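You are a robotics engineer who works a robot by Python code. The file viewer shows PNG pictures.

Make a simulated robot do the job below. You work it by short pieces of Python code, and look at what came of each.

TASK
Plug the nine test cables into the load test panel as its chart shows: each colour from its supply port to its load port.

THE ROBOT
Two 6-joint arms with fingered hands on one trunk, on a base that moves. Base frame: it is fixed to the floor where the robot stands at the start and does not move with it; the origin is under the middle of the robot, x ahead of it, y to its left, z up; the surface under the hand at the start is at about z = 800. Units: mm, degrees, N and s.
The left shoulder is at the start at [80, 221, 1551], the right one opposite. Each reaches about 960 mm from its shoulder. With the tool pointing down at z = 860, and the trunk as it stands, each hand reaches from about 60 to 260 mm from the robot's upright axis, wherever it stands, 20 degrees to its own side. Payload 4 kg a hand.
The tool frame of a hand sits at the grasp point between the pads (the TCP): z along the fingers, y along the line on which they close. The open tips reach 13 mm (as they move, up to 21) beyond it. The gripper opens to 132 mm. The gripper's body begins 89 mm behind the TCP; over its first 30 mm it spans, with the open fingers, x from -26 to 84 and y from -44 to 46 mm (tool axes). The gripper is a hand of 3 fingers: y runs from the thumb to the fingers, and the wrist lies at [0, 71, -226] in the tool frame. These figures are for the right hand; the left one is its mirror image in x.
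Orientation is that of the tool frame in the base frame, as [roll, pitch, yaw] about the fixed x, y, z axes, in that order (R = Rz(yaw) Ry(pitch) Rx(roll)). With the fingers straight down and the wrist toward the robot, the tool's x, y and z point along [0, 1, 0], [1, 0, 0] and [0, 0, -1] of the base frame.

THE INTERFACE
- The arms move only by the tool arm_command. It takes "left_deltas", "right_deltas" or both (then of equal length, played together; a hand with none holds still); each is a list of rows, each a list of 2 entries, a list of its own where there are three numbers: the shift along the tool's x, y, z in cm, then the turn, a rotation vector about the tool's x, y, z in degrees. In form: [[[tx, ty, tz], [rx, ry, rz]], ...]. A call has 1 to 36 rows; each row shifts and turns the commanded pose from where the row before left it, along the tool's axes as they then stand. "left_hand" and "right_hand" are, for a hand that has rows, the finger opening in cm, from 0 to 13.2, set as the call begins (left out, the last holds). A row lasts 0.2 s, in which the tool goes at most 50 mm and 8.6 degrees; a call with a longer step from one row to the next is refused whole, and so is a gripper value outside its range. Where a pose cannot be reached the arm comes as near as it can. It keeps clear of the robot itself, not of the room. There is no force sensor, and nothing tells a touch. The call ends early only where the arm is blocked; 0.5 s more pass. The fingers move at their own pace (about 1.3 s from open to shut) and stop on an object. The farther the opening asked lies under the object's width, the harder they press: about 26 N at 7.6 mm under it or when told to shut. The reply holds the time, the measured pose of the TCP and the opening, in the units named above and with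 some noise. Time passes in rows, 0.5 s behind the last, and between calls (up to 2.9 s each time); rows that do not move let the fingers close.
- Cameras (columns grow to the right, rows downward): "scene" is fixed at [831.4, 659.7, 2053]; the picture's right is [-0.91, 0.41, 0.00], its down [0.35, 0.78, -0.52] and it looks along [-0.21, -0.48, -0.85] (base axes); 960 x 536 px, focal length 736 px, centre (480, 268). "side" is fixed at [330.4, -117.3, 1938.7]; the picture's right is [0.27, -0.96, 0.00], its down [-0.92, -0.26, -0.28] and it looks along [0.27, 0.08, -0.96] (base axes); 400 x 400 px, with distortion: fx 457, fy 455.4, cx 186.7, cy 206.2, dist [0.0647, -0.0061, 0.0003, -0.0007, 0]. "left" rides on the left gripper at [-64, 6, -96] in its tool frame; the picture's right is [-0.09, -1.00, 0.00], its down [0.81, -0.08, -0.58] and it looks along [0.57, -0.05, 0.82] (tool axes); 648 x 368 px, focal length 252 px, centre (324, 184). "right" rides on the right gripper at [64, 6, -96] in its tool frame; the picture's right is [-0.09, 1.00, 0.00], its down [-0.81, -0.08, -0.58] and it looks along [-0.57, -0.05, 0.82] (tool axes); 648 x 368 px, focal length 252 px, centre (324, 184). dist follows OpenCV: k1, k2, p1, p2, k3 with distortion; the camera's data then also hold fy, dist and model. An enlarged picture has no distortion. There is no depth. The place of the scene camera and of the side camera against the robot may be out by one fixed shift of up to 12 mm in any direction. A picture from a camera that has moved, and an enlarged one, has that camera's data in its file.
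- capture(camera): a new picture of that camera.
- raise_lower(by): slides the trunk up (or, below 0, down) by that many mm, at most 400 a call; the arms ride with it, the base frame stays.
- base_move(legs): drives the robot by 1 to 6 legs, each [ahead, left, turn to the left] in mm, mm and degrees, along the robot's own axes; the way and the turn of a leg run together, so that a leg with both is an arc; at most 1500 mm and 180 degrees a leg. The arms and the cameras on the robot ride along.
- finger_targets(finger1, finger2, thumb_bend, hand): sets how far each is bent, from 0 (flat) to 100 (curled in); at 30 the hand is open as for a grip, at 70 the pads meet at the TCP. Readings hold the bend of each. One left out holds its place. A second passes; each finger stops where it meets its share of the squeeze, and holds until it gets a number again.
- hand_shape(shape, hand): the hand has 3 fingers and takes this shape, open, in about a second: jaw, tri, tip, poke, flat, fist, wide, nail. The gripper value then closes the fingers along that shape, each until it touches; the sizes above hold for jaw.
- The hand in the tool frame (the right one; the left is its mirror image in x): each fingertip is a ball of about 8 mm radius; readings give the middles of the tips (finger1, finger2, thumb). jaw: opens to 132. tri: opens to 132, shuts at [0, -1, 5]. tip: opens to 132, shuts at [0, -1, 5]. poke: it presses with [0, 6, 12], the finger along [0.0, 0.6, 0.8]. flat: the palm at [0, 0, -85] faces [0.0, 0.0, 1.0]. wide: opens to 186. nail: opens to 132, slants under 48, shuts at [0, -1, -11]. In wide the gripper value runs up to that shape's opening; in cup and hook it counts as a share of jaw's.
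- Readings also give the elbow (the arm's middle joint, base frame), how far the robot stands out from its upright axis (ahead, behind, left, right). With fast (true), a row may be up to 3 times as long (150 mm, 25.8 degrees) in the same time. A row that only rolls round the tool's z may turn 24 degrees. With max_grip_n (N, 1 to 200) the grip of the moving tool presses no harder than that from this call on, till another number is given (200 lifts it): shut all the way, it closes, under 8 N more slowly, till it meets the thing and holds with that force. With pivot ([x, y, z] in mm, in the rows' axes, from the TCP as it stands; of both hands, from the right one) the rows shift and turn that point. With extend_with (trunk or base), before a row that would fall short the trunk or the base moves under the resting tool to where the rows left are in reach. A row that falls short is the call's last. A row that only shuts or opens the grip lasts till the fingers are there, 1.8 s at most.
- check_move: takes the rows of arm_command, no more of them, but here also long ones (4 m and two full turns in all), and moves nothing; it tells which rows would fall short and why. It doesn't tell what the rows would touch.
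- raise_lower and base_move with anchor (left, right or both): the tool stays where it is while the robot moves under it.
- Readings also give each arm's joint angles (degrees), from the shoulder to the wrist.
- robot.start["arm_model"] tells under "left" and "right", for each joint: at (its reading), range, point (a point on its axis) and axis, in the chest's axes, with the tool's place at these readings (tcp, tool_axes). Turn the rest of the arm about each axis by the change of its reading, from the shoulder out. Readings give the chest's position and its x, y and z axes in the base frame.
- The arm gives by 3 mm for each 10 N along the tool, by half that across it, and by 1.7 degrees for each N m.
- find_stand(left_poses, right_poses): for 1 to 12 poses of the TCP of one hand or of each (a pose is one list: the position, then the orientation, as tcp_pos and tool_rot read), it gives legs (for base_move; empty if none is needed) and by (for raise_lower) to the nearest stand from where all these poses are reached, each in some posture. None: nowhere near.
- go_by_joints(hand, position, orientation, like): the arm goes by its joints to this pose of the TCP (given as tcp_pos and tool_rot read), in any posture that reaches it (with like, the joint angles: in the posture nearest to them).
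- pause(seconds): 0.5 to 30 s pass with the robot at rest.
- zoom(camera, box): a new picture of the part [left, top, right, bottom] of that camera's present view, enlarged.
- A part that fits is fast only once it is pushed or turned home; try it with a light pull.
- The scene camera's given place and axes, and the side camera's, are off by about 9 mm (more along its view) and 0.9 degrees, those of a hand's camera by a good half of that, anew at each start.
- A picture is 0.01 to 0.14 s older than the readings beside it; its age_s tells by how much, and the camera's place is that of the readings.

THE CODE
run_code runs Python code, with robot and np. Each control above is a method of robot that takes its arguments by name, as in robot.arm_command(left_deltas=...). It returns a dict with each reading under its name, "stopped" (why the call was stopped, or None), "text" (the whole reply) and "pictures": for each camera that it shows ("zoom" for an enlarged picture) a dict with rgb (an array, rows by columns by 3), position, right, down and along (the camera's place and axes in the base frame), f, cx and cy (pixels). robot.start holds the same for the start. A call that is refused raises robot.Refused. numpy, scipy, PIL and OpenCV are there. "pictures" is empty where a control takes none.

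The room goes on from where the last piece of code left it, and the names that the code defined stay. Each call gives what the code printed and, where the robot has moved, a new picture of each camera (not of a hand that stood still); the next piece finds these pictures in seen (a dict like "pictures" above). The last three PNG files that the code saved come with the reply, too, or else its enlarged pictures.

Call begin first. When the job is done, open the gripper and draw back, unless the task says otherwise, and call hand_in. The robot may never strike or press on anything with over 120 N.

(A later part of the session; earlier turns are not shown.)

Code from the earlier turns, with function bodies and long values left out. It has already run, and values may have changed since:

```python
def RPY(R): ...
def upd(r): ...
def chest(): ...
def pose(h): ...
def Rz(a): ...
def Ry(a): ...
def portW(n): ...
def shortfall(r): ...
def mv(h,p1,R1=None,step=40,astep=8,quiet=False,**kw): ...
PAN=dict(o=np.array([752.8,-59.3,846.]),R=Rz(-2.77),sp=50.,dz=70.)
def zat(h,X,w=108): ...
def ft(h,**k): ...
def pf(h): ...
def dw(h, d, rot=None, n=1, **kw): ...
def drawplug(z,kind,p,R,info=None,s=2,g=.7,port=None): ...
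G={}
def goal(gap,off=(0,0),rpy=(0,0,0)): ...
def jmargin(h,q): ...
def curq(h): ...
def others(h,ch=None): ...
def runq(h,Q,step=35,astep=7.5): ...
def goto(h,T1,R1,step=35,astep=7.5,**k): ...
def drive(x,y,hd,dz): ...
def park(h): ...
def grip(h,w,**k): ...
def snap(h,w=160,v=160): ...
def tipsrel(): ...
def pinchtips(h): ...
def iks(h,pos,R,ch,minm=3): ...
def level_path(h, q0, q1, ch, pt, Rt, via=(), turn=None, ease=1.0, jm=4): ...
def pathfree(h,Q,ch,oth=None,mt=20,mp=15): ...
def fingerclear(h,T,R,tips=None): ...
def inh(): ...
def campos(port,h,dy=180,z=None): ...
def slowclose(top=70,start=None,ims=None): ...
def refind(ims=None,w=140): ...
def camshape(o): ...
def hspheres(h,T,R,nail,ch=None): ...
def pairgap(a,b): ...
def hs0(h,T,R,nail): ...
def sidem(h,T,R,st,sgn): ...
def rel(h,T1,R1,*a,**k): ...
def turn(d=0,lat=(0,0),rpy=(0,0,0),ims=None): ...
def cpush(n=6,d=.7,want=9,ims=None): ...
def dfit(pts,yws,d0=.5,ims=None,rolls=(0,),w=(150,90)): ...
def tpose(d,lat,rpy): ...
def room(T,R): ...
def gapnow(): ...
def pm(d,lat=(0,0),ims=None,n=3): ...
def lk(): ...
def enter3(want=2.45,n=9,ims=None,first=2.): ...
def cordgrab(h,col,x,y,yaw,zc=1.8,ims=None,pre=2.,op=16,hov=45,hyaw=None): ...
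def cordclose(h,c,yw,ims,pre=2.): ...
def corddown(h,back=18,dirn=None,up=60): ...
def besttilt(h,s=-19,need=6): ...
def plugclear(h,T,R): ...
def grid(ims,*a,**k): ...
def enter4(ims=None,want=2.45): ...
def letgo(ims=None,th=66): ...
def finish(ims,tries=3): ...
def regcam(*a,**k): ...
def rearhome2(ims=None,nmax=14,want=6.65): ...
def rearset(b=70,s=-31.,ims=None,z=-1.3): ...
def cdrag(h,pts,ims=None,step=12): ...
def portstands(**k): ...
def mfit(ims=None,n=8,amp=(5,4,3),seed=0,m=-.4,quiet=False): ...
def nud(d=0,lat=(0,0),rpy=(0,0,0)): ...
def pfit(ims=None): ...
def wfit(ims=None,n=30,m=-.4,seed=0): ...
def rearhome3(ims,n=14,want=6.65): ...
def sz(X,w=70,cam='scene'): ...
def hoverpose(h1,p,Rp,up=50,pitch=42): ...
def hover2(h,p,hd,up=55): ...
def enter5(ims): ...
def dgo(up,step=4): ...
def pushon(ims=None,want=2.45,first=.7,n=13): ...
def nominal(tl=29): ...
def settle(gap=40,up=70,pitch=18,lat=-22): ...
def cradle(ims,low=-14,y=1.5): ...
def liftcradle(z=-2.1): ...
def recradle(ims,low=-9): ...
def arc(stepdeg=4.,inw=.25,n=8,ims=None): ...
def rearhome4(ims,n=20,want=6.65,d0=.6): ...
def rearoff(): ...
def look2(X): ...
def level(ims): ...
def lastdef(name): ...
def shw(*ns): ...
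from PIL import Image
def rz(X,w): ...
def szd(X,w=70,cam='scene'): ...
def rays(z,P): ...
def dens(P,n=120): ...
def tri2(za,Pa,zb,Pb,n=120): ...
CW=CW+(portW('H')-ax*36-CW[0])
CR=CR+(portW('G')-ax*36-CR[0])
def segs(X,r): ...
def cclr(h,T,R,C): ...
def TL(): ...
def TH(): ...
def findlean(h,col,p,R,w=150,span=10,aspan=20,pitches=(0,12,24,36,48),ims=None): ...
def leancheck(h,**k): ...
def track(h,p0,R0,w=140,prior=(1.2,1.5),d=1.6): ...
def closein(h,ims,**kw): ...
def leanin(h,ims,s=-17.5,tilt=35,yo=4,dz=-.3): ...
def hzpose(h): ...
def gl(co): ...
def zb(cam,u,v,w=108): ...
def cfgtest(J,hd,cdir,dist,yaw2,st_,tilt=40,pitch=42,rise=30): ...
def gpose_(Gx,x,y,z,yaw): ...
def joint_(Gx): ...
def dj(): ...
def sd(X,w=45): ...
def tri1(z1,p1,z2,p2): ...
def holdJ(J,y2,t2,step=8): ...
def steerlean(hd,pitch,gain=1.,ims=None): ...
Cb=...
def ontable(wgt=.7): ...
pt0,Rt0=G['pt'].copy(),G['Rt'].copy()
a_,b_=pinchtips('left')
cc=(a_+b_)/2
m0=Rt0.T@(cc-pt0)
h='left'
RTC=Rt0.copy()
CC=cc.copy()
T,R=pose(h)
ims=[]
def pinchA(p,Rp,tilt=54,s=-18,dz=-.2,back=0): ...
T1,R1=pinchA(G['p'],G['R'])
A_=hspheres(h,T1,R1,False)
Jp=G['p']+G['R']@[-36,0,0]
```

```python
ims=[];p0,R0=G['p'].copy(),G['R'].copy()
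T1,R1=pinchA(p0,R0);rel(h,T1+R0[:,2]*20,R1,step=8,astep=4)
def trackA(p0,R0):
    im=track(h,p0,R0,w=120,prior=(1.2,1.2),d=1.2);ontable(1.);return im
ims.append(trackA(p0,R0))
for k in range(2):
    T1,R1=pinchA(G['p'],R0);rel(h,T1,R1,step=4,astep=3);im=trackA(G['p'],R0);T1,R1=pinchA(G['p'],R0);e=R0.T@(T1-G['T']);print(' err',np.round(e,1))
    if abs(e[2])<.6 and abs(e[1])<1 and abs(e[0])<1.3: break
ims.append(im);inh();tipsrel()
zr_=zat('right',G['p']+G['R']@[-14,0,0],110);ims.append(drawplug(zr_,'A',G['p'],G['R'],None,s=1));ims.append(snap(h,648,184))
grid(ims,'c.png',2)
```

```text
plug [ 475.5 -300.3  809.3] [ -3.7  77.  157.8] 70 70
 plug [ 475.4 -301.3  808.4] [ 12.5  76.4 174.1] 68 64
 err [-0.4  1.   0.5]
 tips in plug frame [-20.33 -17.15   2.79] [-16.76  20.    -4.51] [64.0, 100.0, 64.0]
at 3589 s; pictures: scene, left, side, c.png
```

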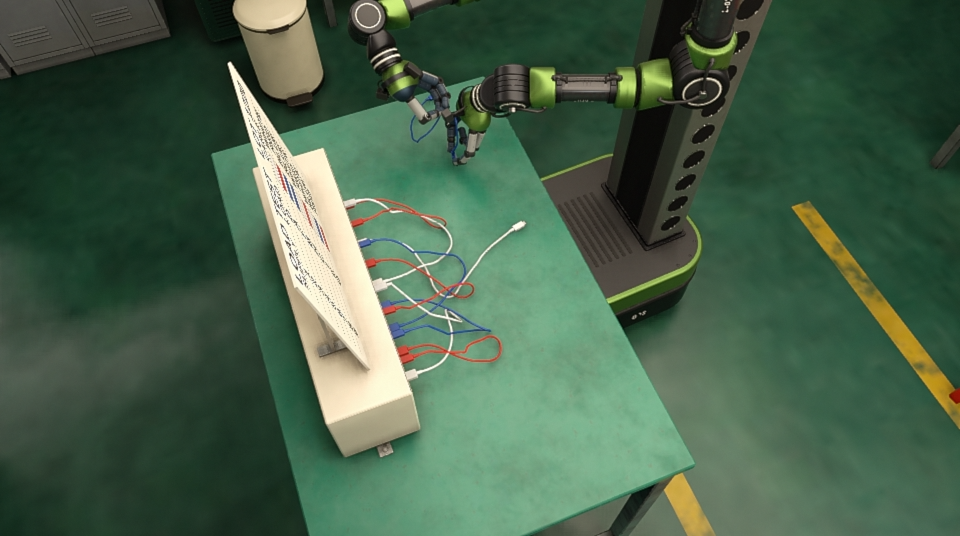

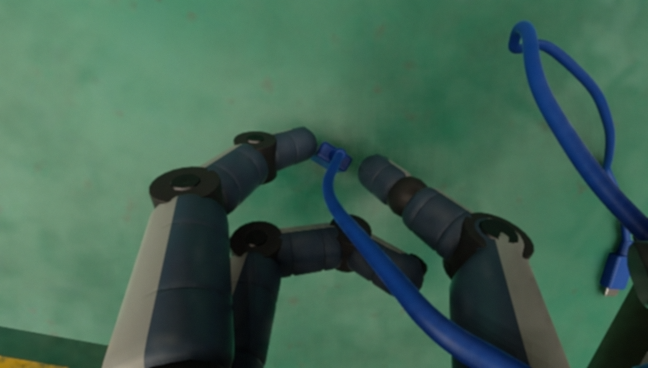

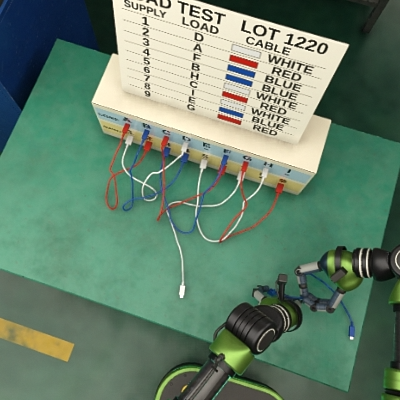

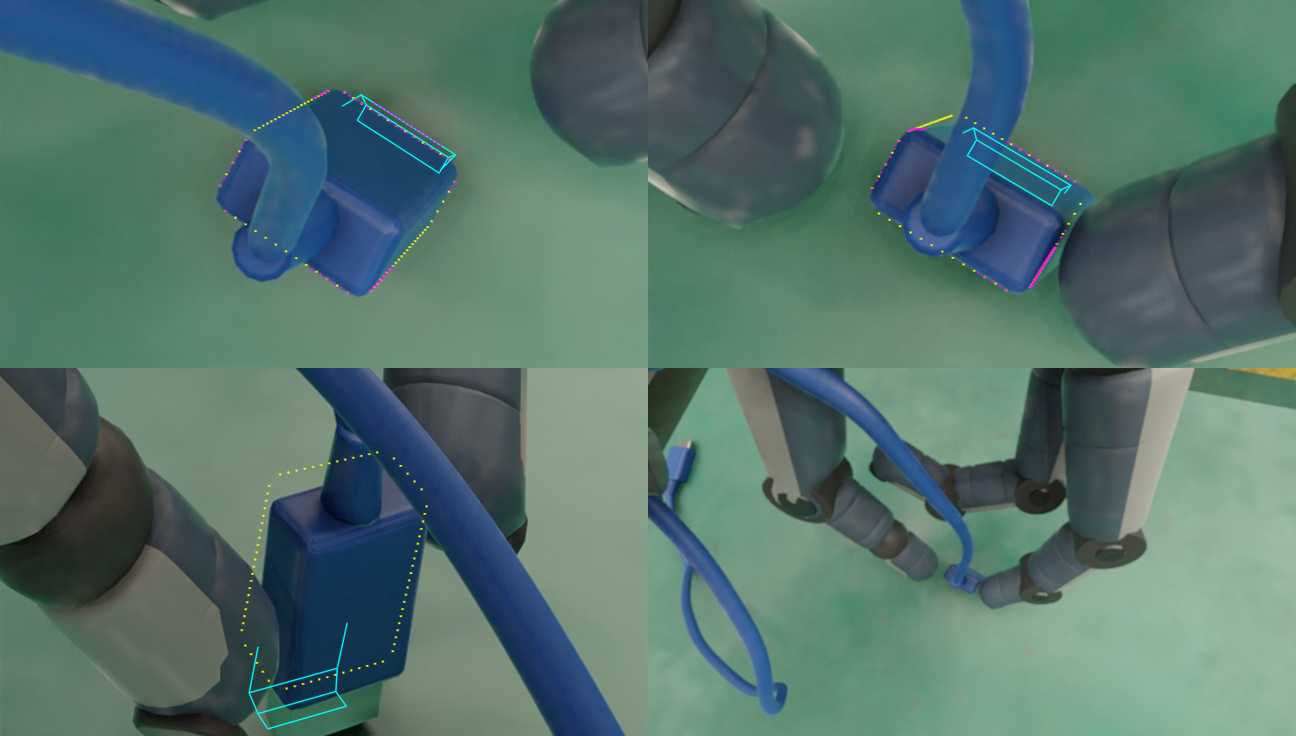

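```python
ims=[]
ok=slowclose(70,start=65,ims=ims);print(ok)
zr_=zat('right',G['p']+G['R']@[-14,0,0],110);ims.append(drawplug(zr_,'A',G['p'],G['R'],None,s=1))
grid(ims,'c.png',2)
T1,R1=goal(-9.2);print('z axis',np.round(PAN['R'].T@R1[:,2],2),plugclear('left',T1,R1))
```

```text
gaps [20.6, 18.2, 14.5, 14.7, 12.9, 10.1] [67.0, 100.0, 70.0] [[-11.7, 11.3, 6.1], [12.1, -22.0, -44.0], [-0.8, -10.8, 4.3]] 10.1 fingers
 fit 39 35 turn in hand [-1.  -9.5 -4.4] hand tilt 45 tips [[-18.0, -15.0, 0.1], [-16.5, 9.6, -0.7]]
False
z axis [ 0.71 -0.14 -0.69] [(0, 'H', 8, 52.0), (12, 'G', 14, 60.0)]
at 3601 s; pictures: scene, left, side, c.png
```

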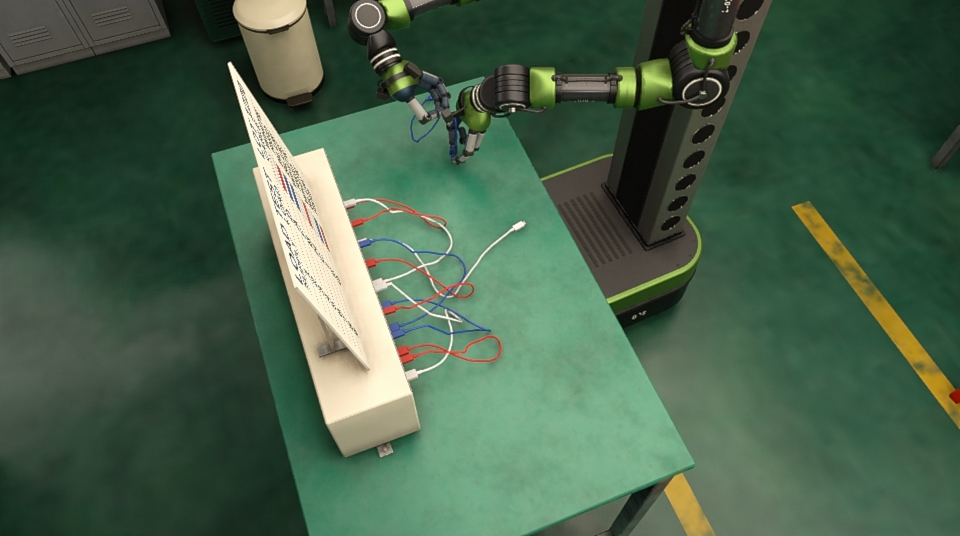

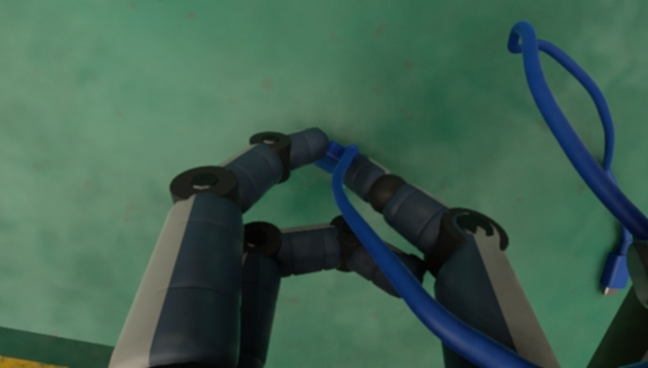

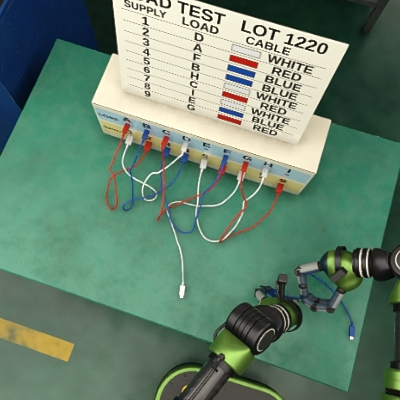

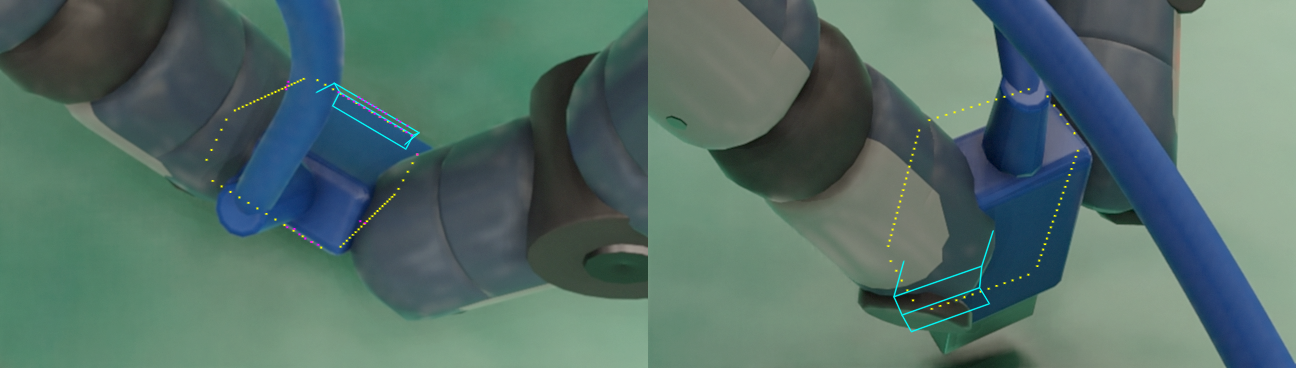

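```python
ims=[]
ft(h,finger1=66,thumb_bend=66);pf(h)
ft(h,finger1=67,thumb_bend=67);pf(h)
ft(h,finger1=68,thumb_bend=68);pf(h);upd(robot.pause(seconds=.5));pf(h)
refind(ims)
zr_=zat('right',G['p']+G['R']@[-14,0,0],110);ims.append(drawplug(zr_,'A',G['p'],G['R'],None,s=1))
grid(ims,'c.png',2)
```

```text
[66.0, 100.0, 65.0] [[-11.8, 14.3, 5.8], [12.1, -22.0, -44.0], [0.6, -16.7, 3.6]] 19.4 fingers
[67.0, 100.0, 67.0] [[-11.9, 12.7, 4.7], [12.1, -22.0, -44.0], [-0.2, -13.9, 4.0]] 15.0 fingers
[66.0, 100.0, 68.0] [[-12.2, 14.2, 7.3], [12.1, -22.0, -44.0], [-0.3, -12.2, 4.2]] 13.4 fingers
[66.0, 100.0, 68.0] [[-12.2, 14.2, 7.3], [12.1, -22.0, -44.0], [-0.3, -12.2, 4.2]] 13.5 fingers
 fit 38 26 turn in hand [0.6 7.9 3.8] hand tilt 52 tips [[-17.7, -15.7, -0.1], [-15.3, 13.3, -1.2]]
at 3608 s; pictures: scene, left, side, c.png
```

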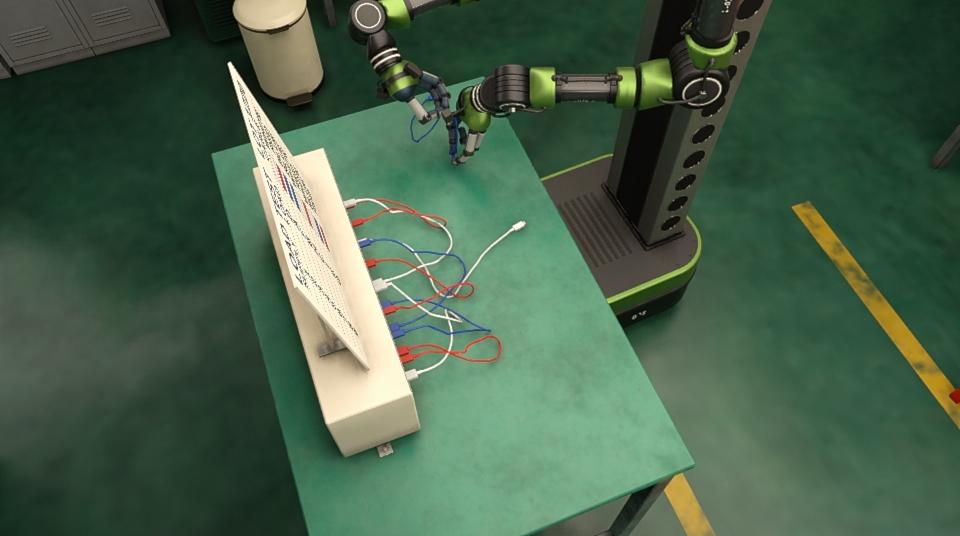

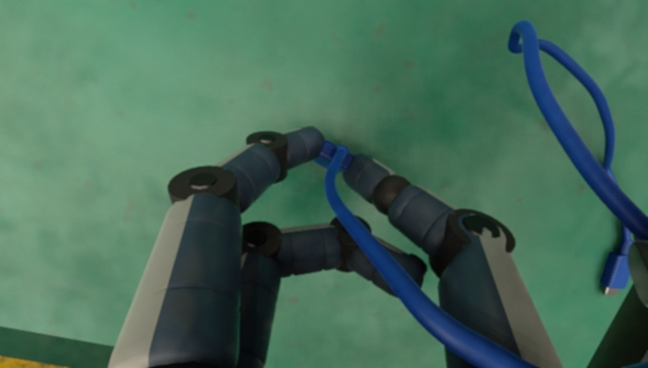

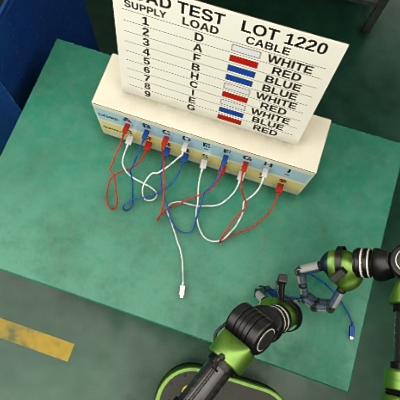

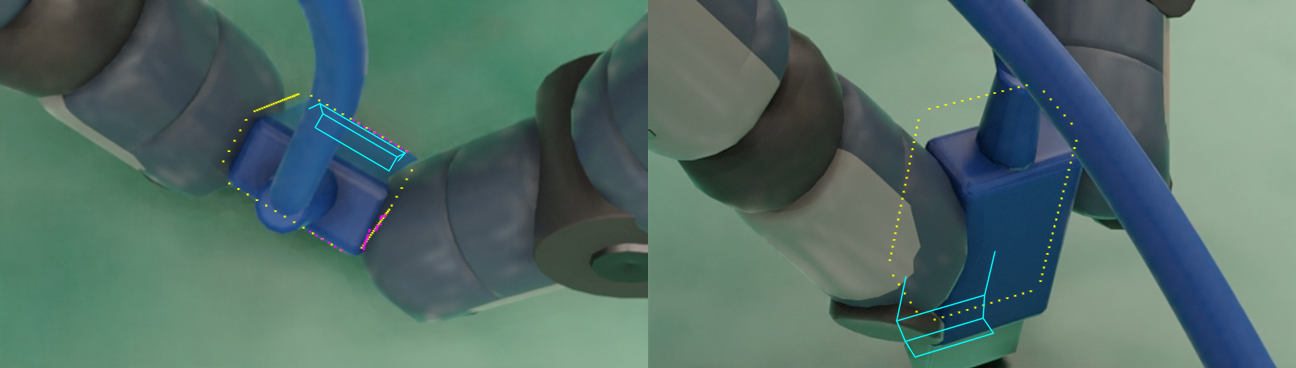

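```python
ims=[]
ft(h,finger1=69,thumb_bend=69);upd(robot.pause(seconds=1));pf(h)
def both(dl,dr,n=4):
    rows={}
    for hh,d in(('left',dl),('right',dr)):
        T,R=pose(hh);v=(R.T@np.array(d,float))/n/10;rows[hh+'_deltas']=[[v.tolist(),[0,0,0]]]*n
    r=upd(robot.arm_command(**rows))
    if r['stopped'] or shortfall(r): print('!!',r['stopped'],shortfall(r))
both([0,0,12],[0,0,8],4);upd(robot.pause(seconds=1));pf(h)
refind(ims)
zr_=zat('right',G['p']+G['R']@[-14,0,0],110);ims.append(drawplug(zr_,'A',G['p'],G['R'],None,s=1))
grid(ims,'c.png',2)
```

```text
[66.0, 100.0, 70.0] [[-12.2, 14.2, 7.3], [12.1, -22.0, -44.0], [-0.6, -11.2, 6.2]] 12.4 fingers
[66.0, 100.0, 70.0] [[-12.2, 14.2, 7.3], [12.1, -22.0, -44.0], [-0.6, -11.2, 6.2]] 12.4 fingers
 fit 39 28 turn in hand [-1.1 -2.9  1.2] hand tilt 49 tips [[-18.1, -16.1, -0.2], [-13.7, 11.5, -2.0]]
at 3612 s; pictures: scene, right, left, side, c.png
```

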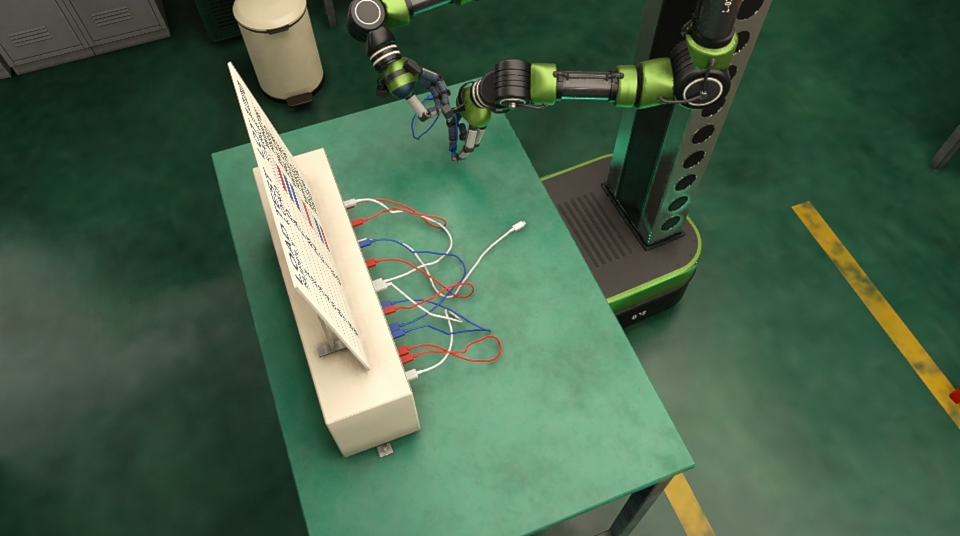

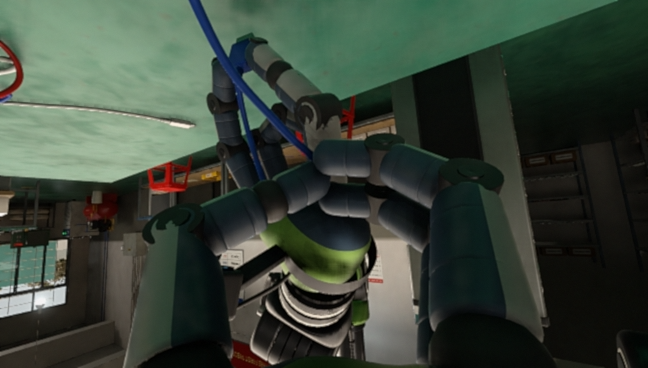

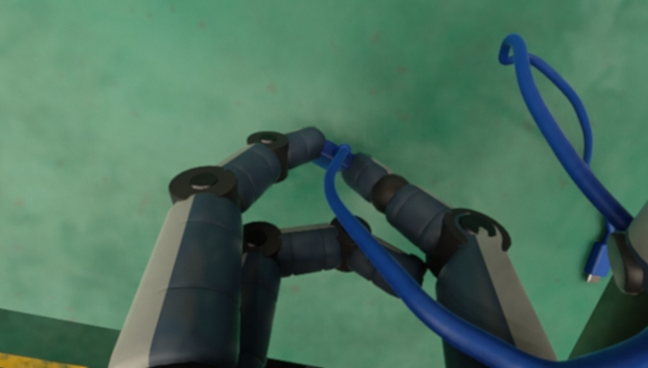

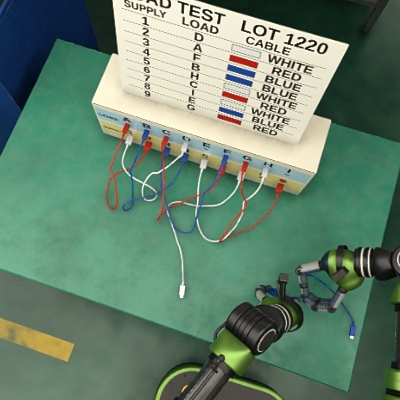

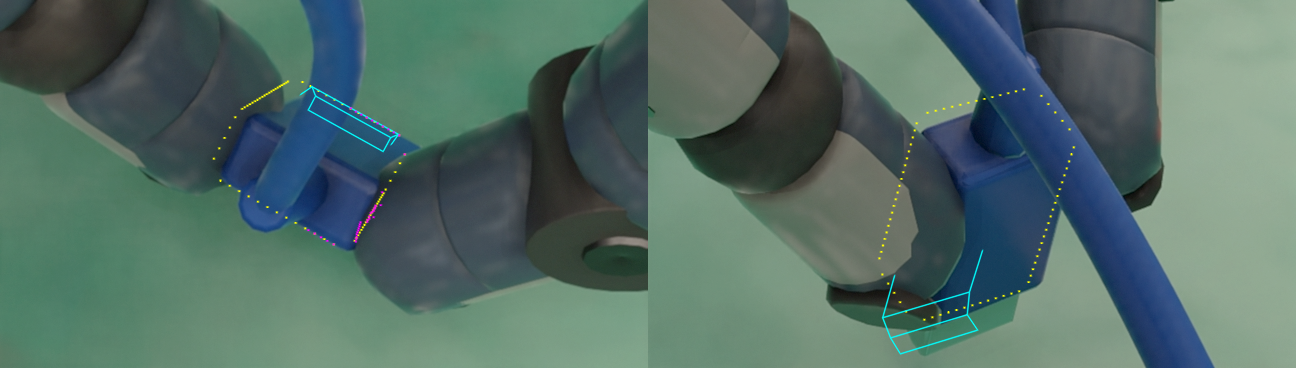

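```python
ims=[]
grip('right',24,max_grip_n=200);T,R=pose('right');dw('right',-R[:,2]*30+[0,-8,12],n=4);dw('right',[10,-30,50],n=3)
ims.append(sz([490,-380,830],110,'scene'));pf(h)
park('right')
dw(h,[0,0,40],n=5);pf(h)
ims.append(sz([490,-380,830],110,'scene'));grid(ims,'c.png',2)
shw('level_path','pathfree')
```

```text
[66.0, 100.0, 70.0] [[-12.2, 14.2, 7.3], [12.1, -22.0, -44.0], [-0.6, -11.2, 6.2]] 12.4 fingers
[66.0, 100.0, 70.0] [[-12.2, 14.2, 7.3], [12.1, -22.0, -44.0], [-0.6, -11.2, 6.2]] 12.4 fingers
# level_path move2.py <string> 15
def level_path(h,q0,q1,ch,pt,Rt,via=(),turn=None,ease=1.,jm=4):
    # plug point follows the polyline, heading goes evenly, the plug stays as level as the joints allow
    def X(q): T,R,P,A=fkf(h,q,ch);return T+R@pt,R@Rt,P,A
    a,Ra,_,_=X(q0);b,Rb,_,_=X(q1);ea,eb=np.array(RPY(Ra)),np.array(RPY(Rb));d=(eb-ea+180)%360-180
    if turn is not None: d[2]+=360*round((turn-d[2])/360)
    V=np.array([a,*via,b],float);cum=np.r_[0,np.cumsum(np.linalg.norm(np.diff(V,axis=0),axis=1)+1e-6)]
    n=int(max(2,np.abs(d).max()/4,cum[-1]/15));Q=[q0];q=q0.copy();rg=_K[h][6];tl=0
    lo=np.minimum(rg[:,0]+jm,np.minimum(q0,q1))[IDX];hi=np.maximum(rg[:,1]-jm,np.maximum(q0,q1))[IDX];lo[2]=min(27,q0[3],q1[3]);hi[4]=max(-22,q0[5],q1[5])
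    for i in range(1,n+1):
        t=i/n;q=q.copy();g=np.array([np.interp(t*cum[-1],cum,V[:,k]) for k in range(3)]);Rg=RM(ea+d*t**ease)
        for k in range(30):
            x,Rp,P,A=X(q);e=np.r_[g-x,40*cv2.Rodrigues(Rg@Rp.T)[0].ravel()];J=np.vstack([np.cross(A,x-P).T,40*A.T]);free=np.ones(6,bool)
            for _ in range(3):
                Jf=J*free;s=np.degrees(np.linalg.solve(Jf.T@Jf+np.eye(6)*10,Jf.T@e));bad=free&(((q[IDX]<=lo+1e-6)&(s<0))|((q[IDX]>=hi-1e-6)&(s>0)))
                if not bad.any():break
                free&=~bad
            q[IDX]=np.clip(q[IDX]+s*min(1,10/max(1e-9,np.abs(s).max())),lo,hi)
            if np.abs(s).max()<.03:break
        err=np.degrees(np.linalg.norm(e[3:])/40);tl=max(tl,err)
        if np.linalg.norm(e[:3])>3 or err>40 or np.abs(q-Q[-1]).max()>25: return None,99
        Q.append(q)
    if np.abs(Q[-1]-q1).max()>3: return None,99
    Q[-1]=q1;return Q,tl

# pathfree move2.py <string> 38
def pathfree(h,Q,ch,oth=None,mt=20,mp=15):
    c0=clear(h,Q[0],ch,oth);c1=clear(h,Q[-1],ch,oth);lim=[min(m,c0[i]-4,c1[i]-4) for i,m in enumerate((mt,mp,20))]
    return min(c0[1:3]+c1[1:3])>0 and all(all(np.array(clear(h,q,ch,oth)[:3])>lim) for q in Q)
at 3627 s; pictures: scene, right, left, side, c.png
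```

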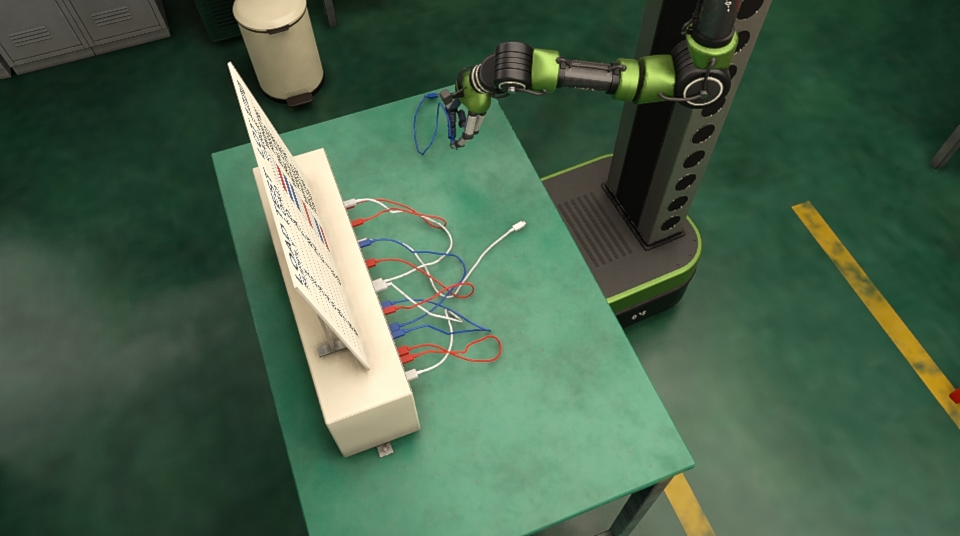

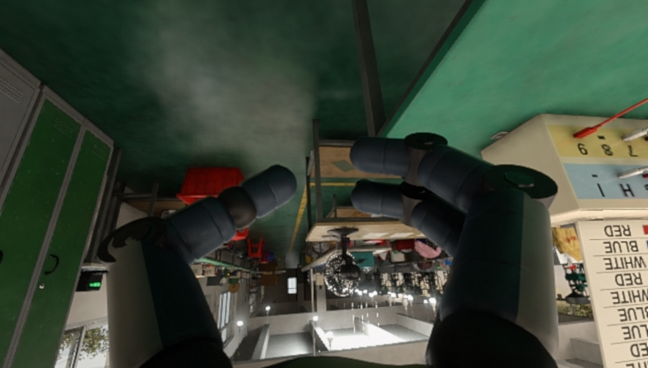

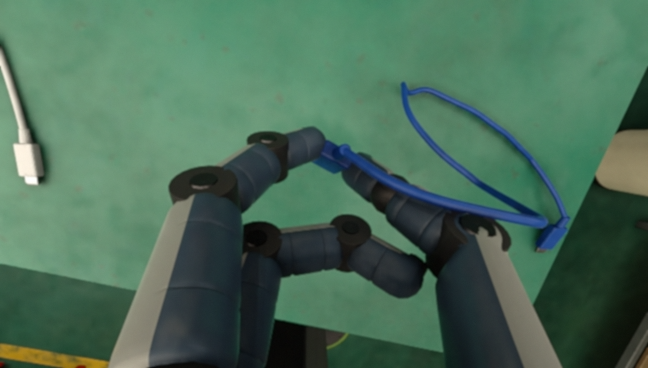

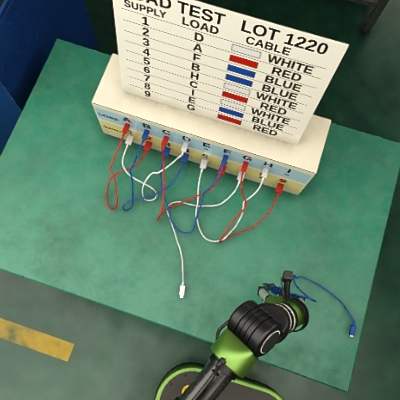

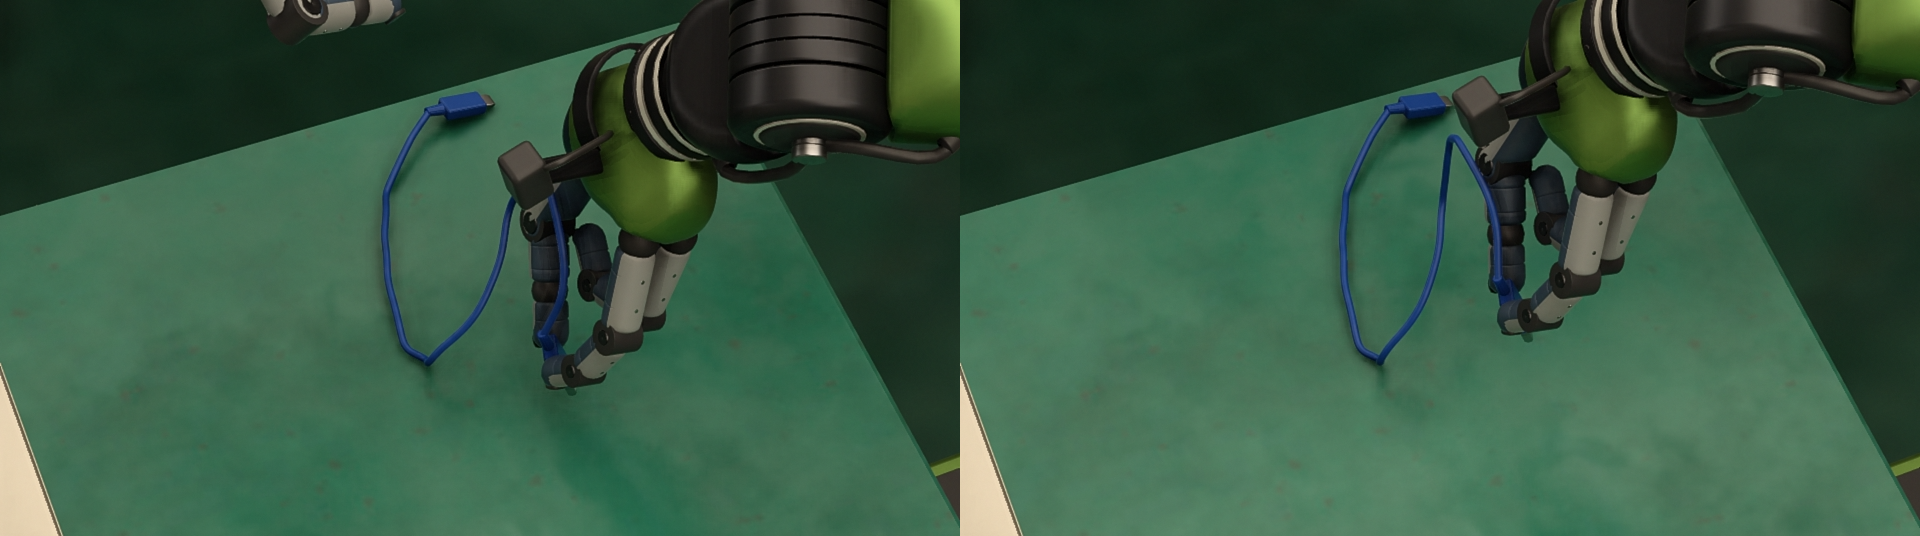

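```python
h='left';ims=[]
def plugnow():
    T,R=pose(G['h']);return T+R@G['pt'],R@G['Rt']
p_,R_=plugnow();print(np.round(p_),np.round(RPY(R_)))
dw(h,[-10,70,25],n=10);ims.append(sz([490,-330,850],130,'scene'))
drive(0,-350,0,-122)
def toolfor(p,Rp): R=Rp@G['Rt'].T;return np.array(p,float)-R@G['pt'],R
p_,R_=plugnow();print(np.round(p_),np.round(RPY(R_)))
mv(h,*toolfor([455,-235,895],Rz(150)@Ry(52)),step=8,astep=4,quiet=True)
ims.append(sz([490,-330,850],130,'scene'));pf(h);grid(ims,'c.png',2)
ch=chest();T1,R1=toolfor([540,-300,915],Rz(-2.8)@Ry(12));g=iks(h,T1,R1,ch,1);print(np.round(curq(h)),np.round(g[0]))
Q,tl=level_path(h,curq(h),g[0],ch,G['pt'],G['Rt'],(),-153,1.);print(Q is not None and pathfree(h,Q,ch,others(h,ch)),tl)
```

```text
[ 474. -301.  864.] [ 10.  72. 173.]
 stand [   1.9 -351.     0.4 -121.3]
[ 465. -251.  890.] [ 10.  72. 173.]
[66.0, 100.0, 70.0] [[-12.2, 14.2, 7.3], [12.1, -22.0, -44.0], [-0.6, -11.2, 6.2]] 12.4 fingers
[ -13.   -0.    0.  112.   30. -102.  102.] [-30.  -1.   0. 109. -33. -98. -42.]
True 24.489411553101654
at 3634 s; pictures: scene, right, left, side, c.png
```

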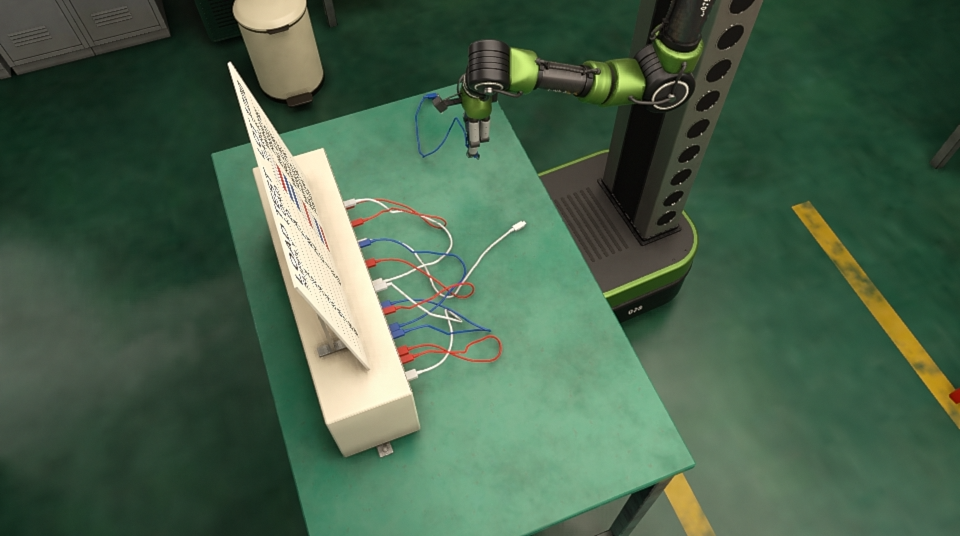

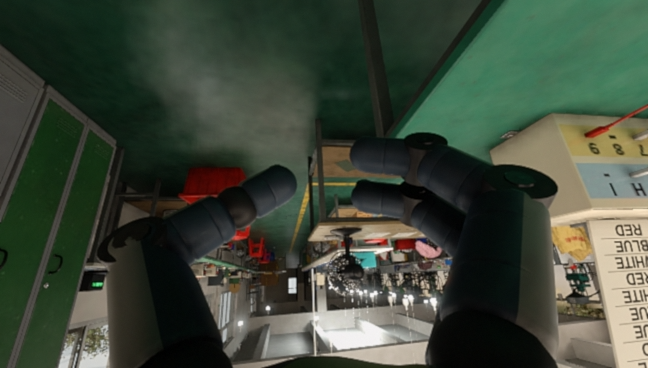

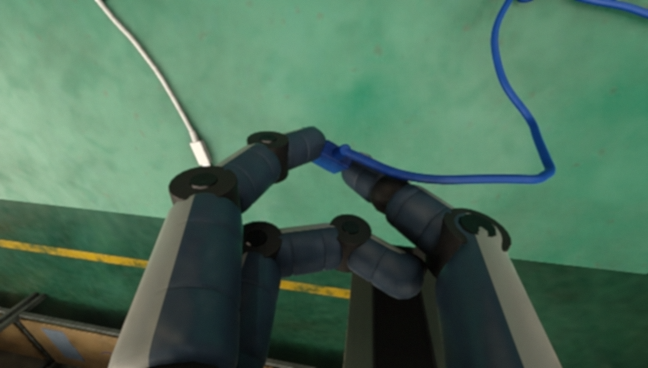

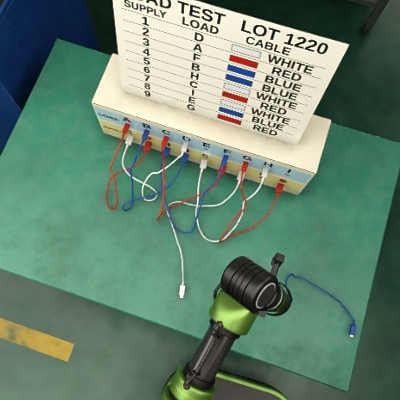

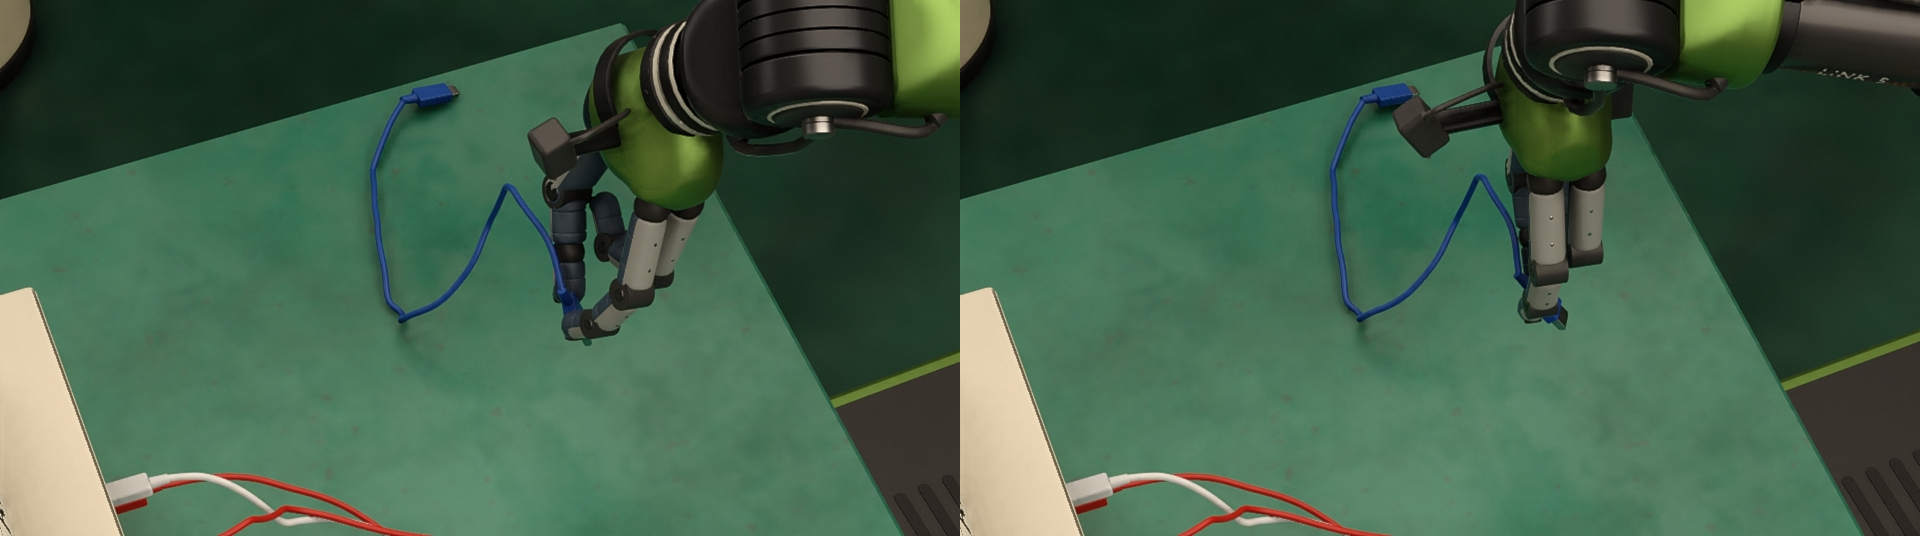

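```python
ims=[]
T1,R1=toolfor([615,-290,930],Rz(-2.8)@Ry(8));g=iks(h,T1,R1,ch,1)
Q,tl=level_path(h,curq(h),g[0],ch,G['pt'],G['Rt'],[np.array([530,-230,945.])],-153,1.);print(Q is not None and pathfree(h,Q,ch,others(h,ch)),tl,len(Q))
k=len(Q)//2
runq(h,Q[:k+1],14,4);ims.append(sz([540,-320,880],130,'scene'));pf(h)
runq(h,Q[k:],14,4);ims.append(sz([540,-320,880],130,'scene'));pf(h)
grid(ims,'c.png',2);p_,R_=plugnow();print(np.round(p_),np.round(RPY(R_)))
```

```text
True 29.58332957483387 39
[66.0, 100.0, 70.0] [[-12.2, 14.2, 7.3], [12.1, -22.0, -44.0], [-0.6, -11.2, 6.2]] 12.4 fingers
[66.0, 100.0, 70.0] [[-10.8, 14.0, 5.8], [12.1, -22.0, -44.0], [-0.6, -11.2, 6.2]] 12.3 fingers
[ 619. -292.  928.] [-0.  8. -3.]
at 3645 s; pictures: scene, left, side, c.png
```

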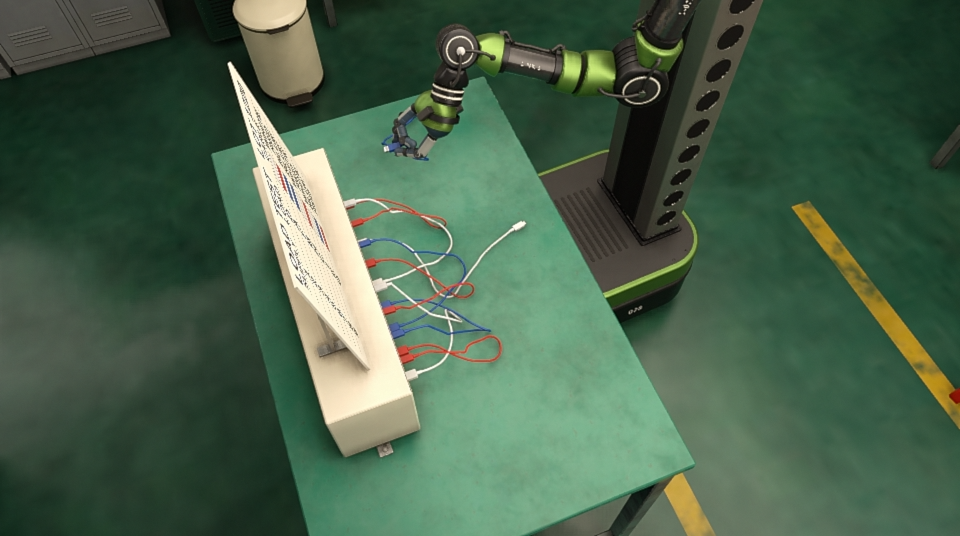

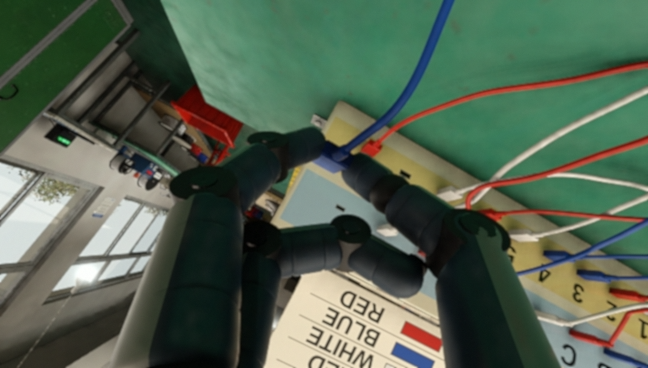

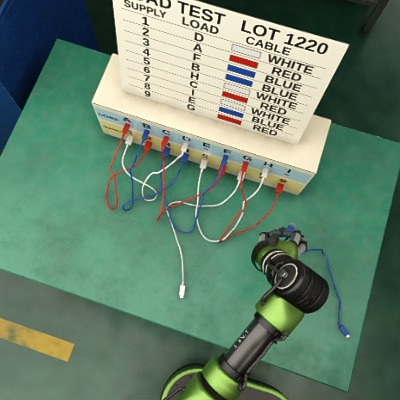

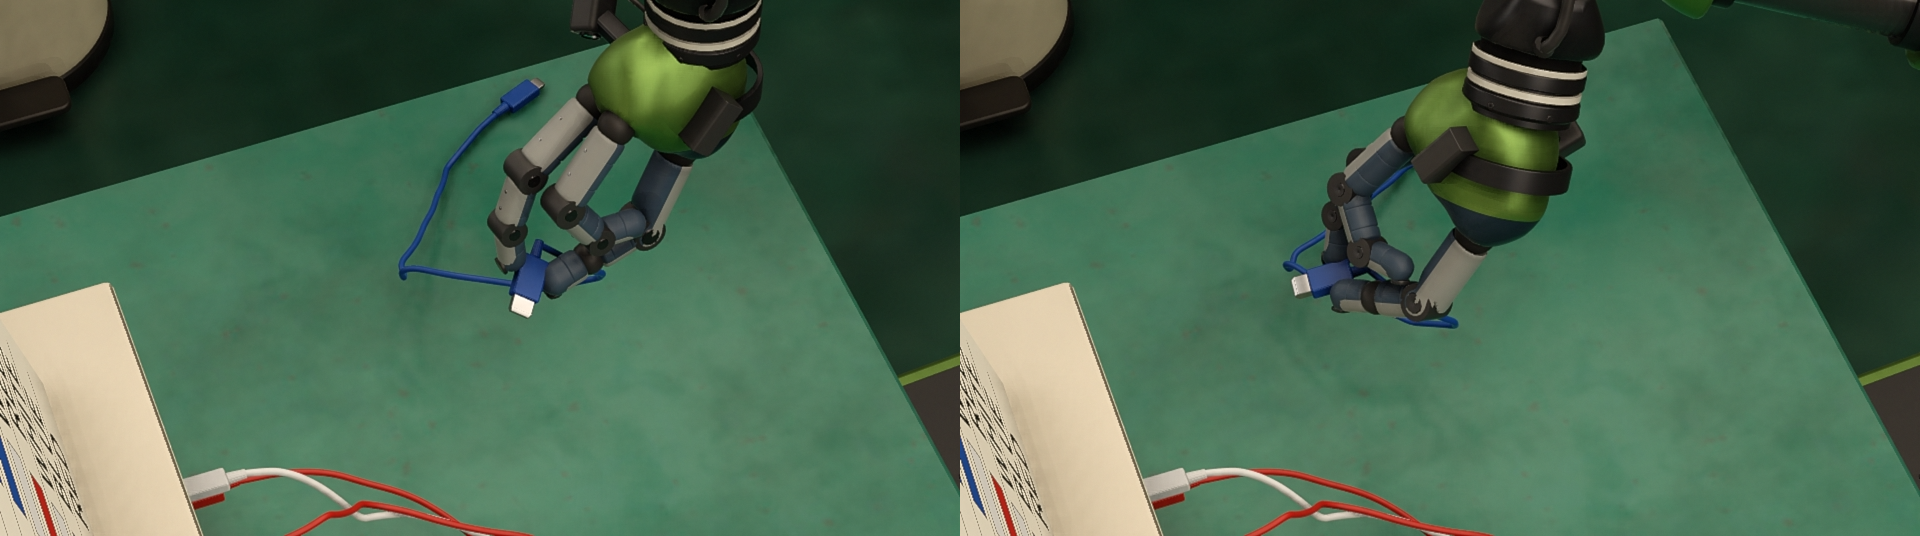

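```python
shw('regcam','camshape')
G['port']='8'
T1,R1=goal(52,off=(-45,38));print(plugclear(h,T1,R1),cclr(h,T1,R1,CW)[:2],cclr(h,T1,R1,CR)[:2])
mv(h,T1,R1,step=7,astep=3,quiet=True);pf(h)
camshape('right');goto(*campos('8',h))
Image.fromarray(sz([640,-260,860],100,'scene')).save('c.png')
```

```text
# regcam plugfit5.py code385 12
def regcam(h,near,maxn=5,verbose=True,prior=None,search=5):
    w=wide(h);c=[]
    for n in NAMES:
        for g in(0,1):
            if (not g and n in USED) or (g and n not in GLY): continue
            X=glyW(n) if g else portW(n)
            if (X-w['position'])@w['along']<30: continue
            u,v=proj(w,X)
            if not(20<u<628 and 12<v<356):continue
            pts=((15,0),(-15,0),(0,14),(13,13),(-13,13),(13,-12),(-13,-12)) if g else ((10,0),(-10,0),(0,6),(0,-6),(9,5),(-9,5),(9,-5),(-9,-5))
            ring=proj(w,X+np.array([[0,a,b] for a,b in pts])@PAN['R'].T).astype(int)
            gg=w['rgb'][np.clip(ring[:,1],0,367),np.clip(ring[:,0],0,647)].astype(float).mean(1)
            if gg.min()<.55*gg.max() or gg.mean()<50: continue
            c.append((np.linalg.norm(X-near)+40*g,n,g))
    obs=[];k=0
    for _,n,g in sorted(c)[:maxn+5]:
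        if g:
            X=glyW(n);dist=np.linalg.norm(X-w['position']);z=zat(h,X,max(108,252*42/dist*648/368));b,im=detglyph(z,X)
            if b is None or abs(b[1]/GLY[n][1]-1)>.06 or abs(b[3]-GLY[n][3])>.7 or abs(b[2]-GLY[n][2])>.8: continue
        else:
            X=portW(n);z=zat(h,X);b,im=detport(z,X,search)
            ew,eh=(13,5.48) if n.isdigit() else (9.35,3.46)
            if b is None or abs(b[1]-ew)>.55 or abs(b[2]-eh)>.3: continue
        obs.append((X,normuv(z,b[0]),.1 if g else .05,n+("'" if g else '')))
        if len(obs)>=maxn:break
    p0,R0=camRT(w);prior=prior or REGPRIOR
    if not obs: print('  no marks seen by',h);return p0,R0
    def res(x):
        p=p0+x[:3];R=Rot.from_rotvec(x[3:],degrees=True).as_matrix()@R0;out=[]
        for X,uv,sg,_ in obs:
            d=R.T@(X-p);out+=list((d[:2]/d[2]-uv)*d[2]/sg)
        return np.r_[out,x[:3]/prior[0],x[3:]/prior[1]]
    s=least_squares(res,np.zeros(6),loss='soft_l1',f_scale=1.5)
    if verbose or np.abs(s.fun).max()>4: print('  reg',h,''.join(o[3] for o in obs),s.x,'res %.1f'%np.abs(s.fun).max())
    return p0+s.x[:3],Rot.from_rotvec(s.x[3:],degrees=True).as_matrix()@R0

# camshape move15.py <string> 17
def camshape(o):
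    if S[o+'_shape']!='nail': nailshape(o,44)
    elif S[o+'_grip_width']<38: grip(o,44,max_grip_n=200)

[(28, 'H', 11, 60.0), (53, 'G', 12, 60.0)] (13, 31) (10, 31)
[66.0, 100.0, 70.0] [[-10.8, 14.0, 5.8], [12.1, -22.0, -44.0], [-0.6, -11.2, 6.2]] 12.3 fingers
at 3653 s; pictures: scene, right, left, side, c.png
```

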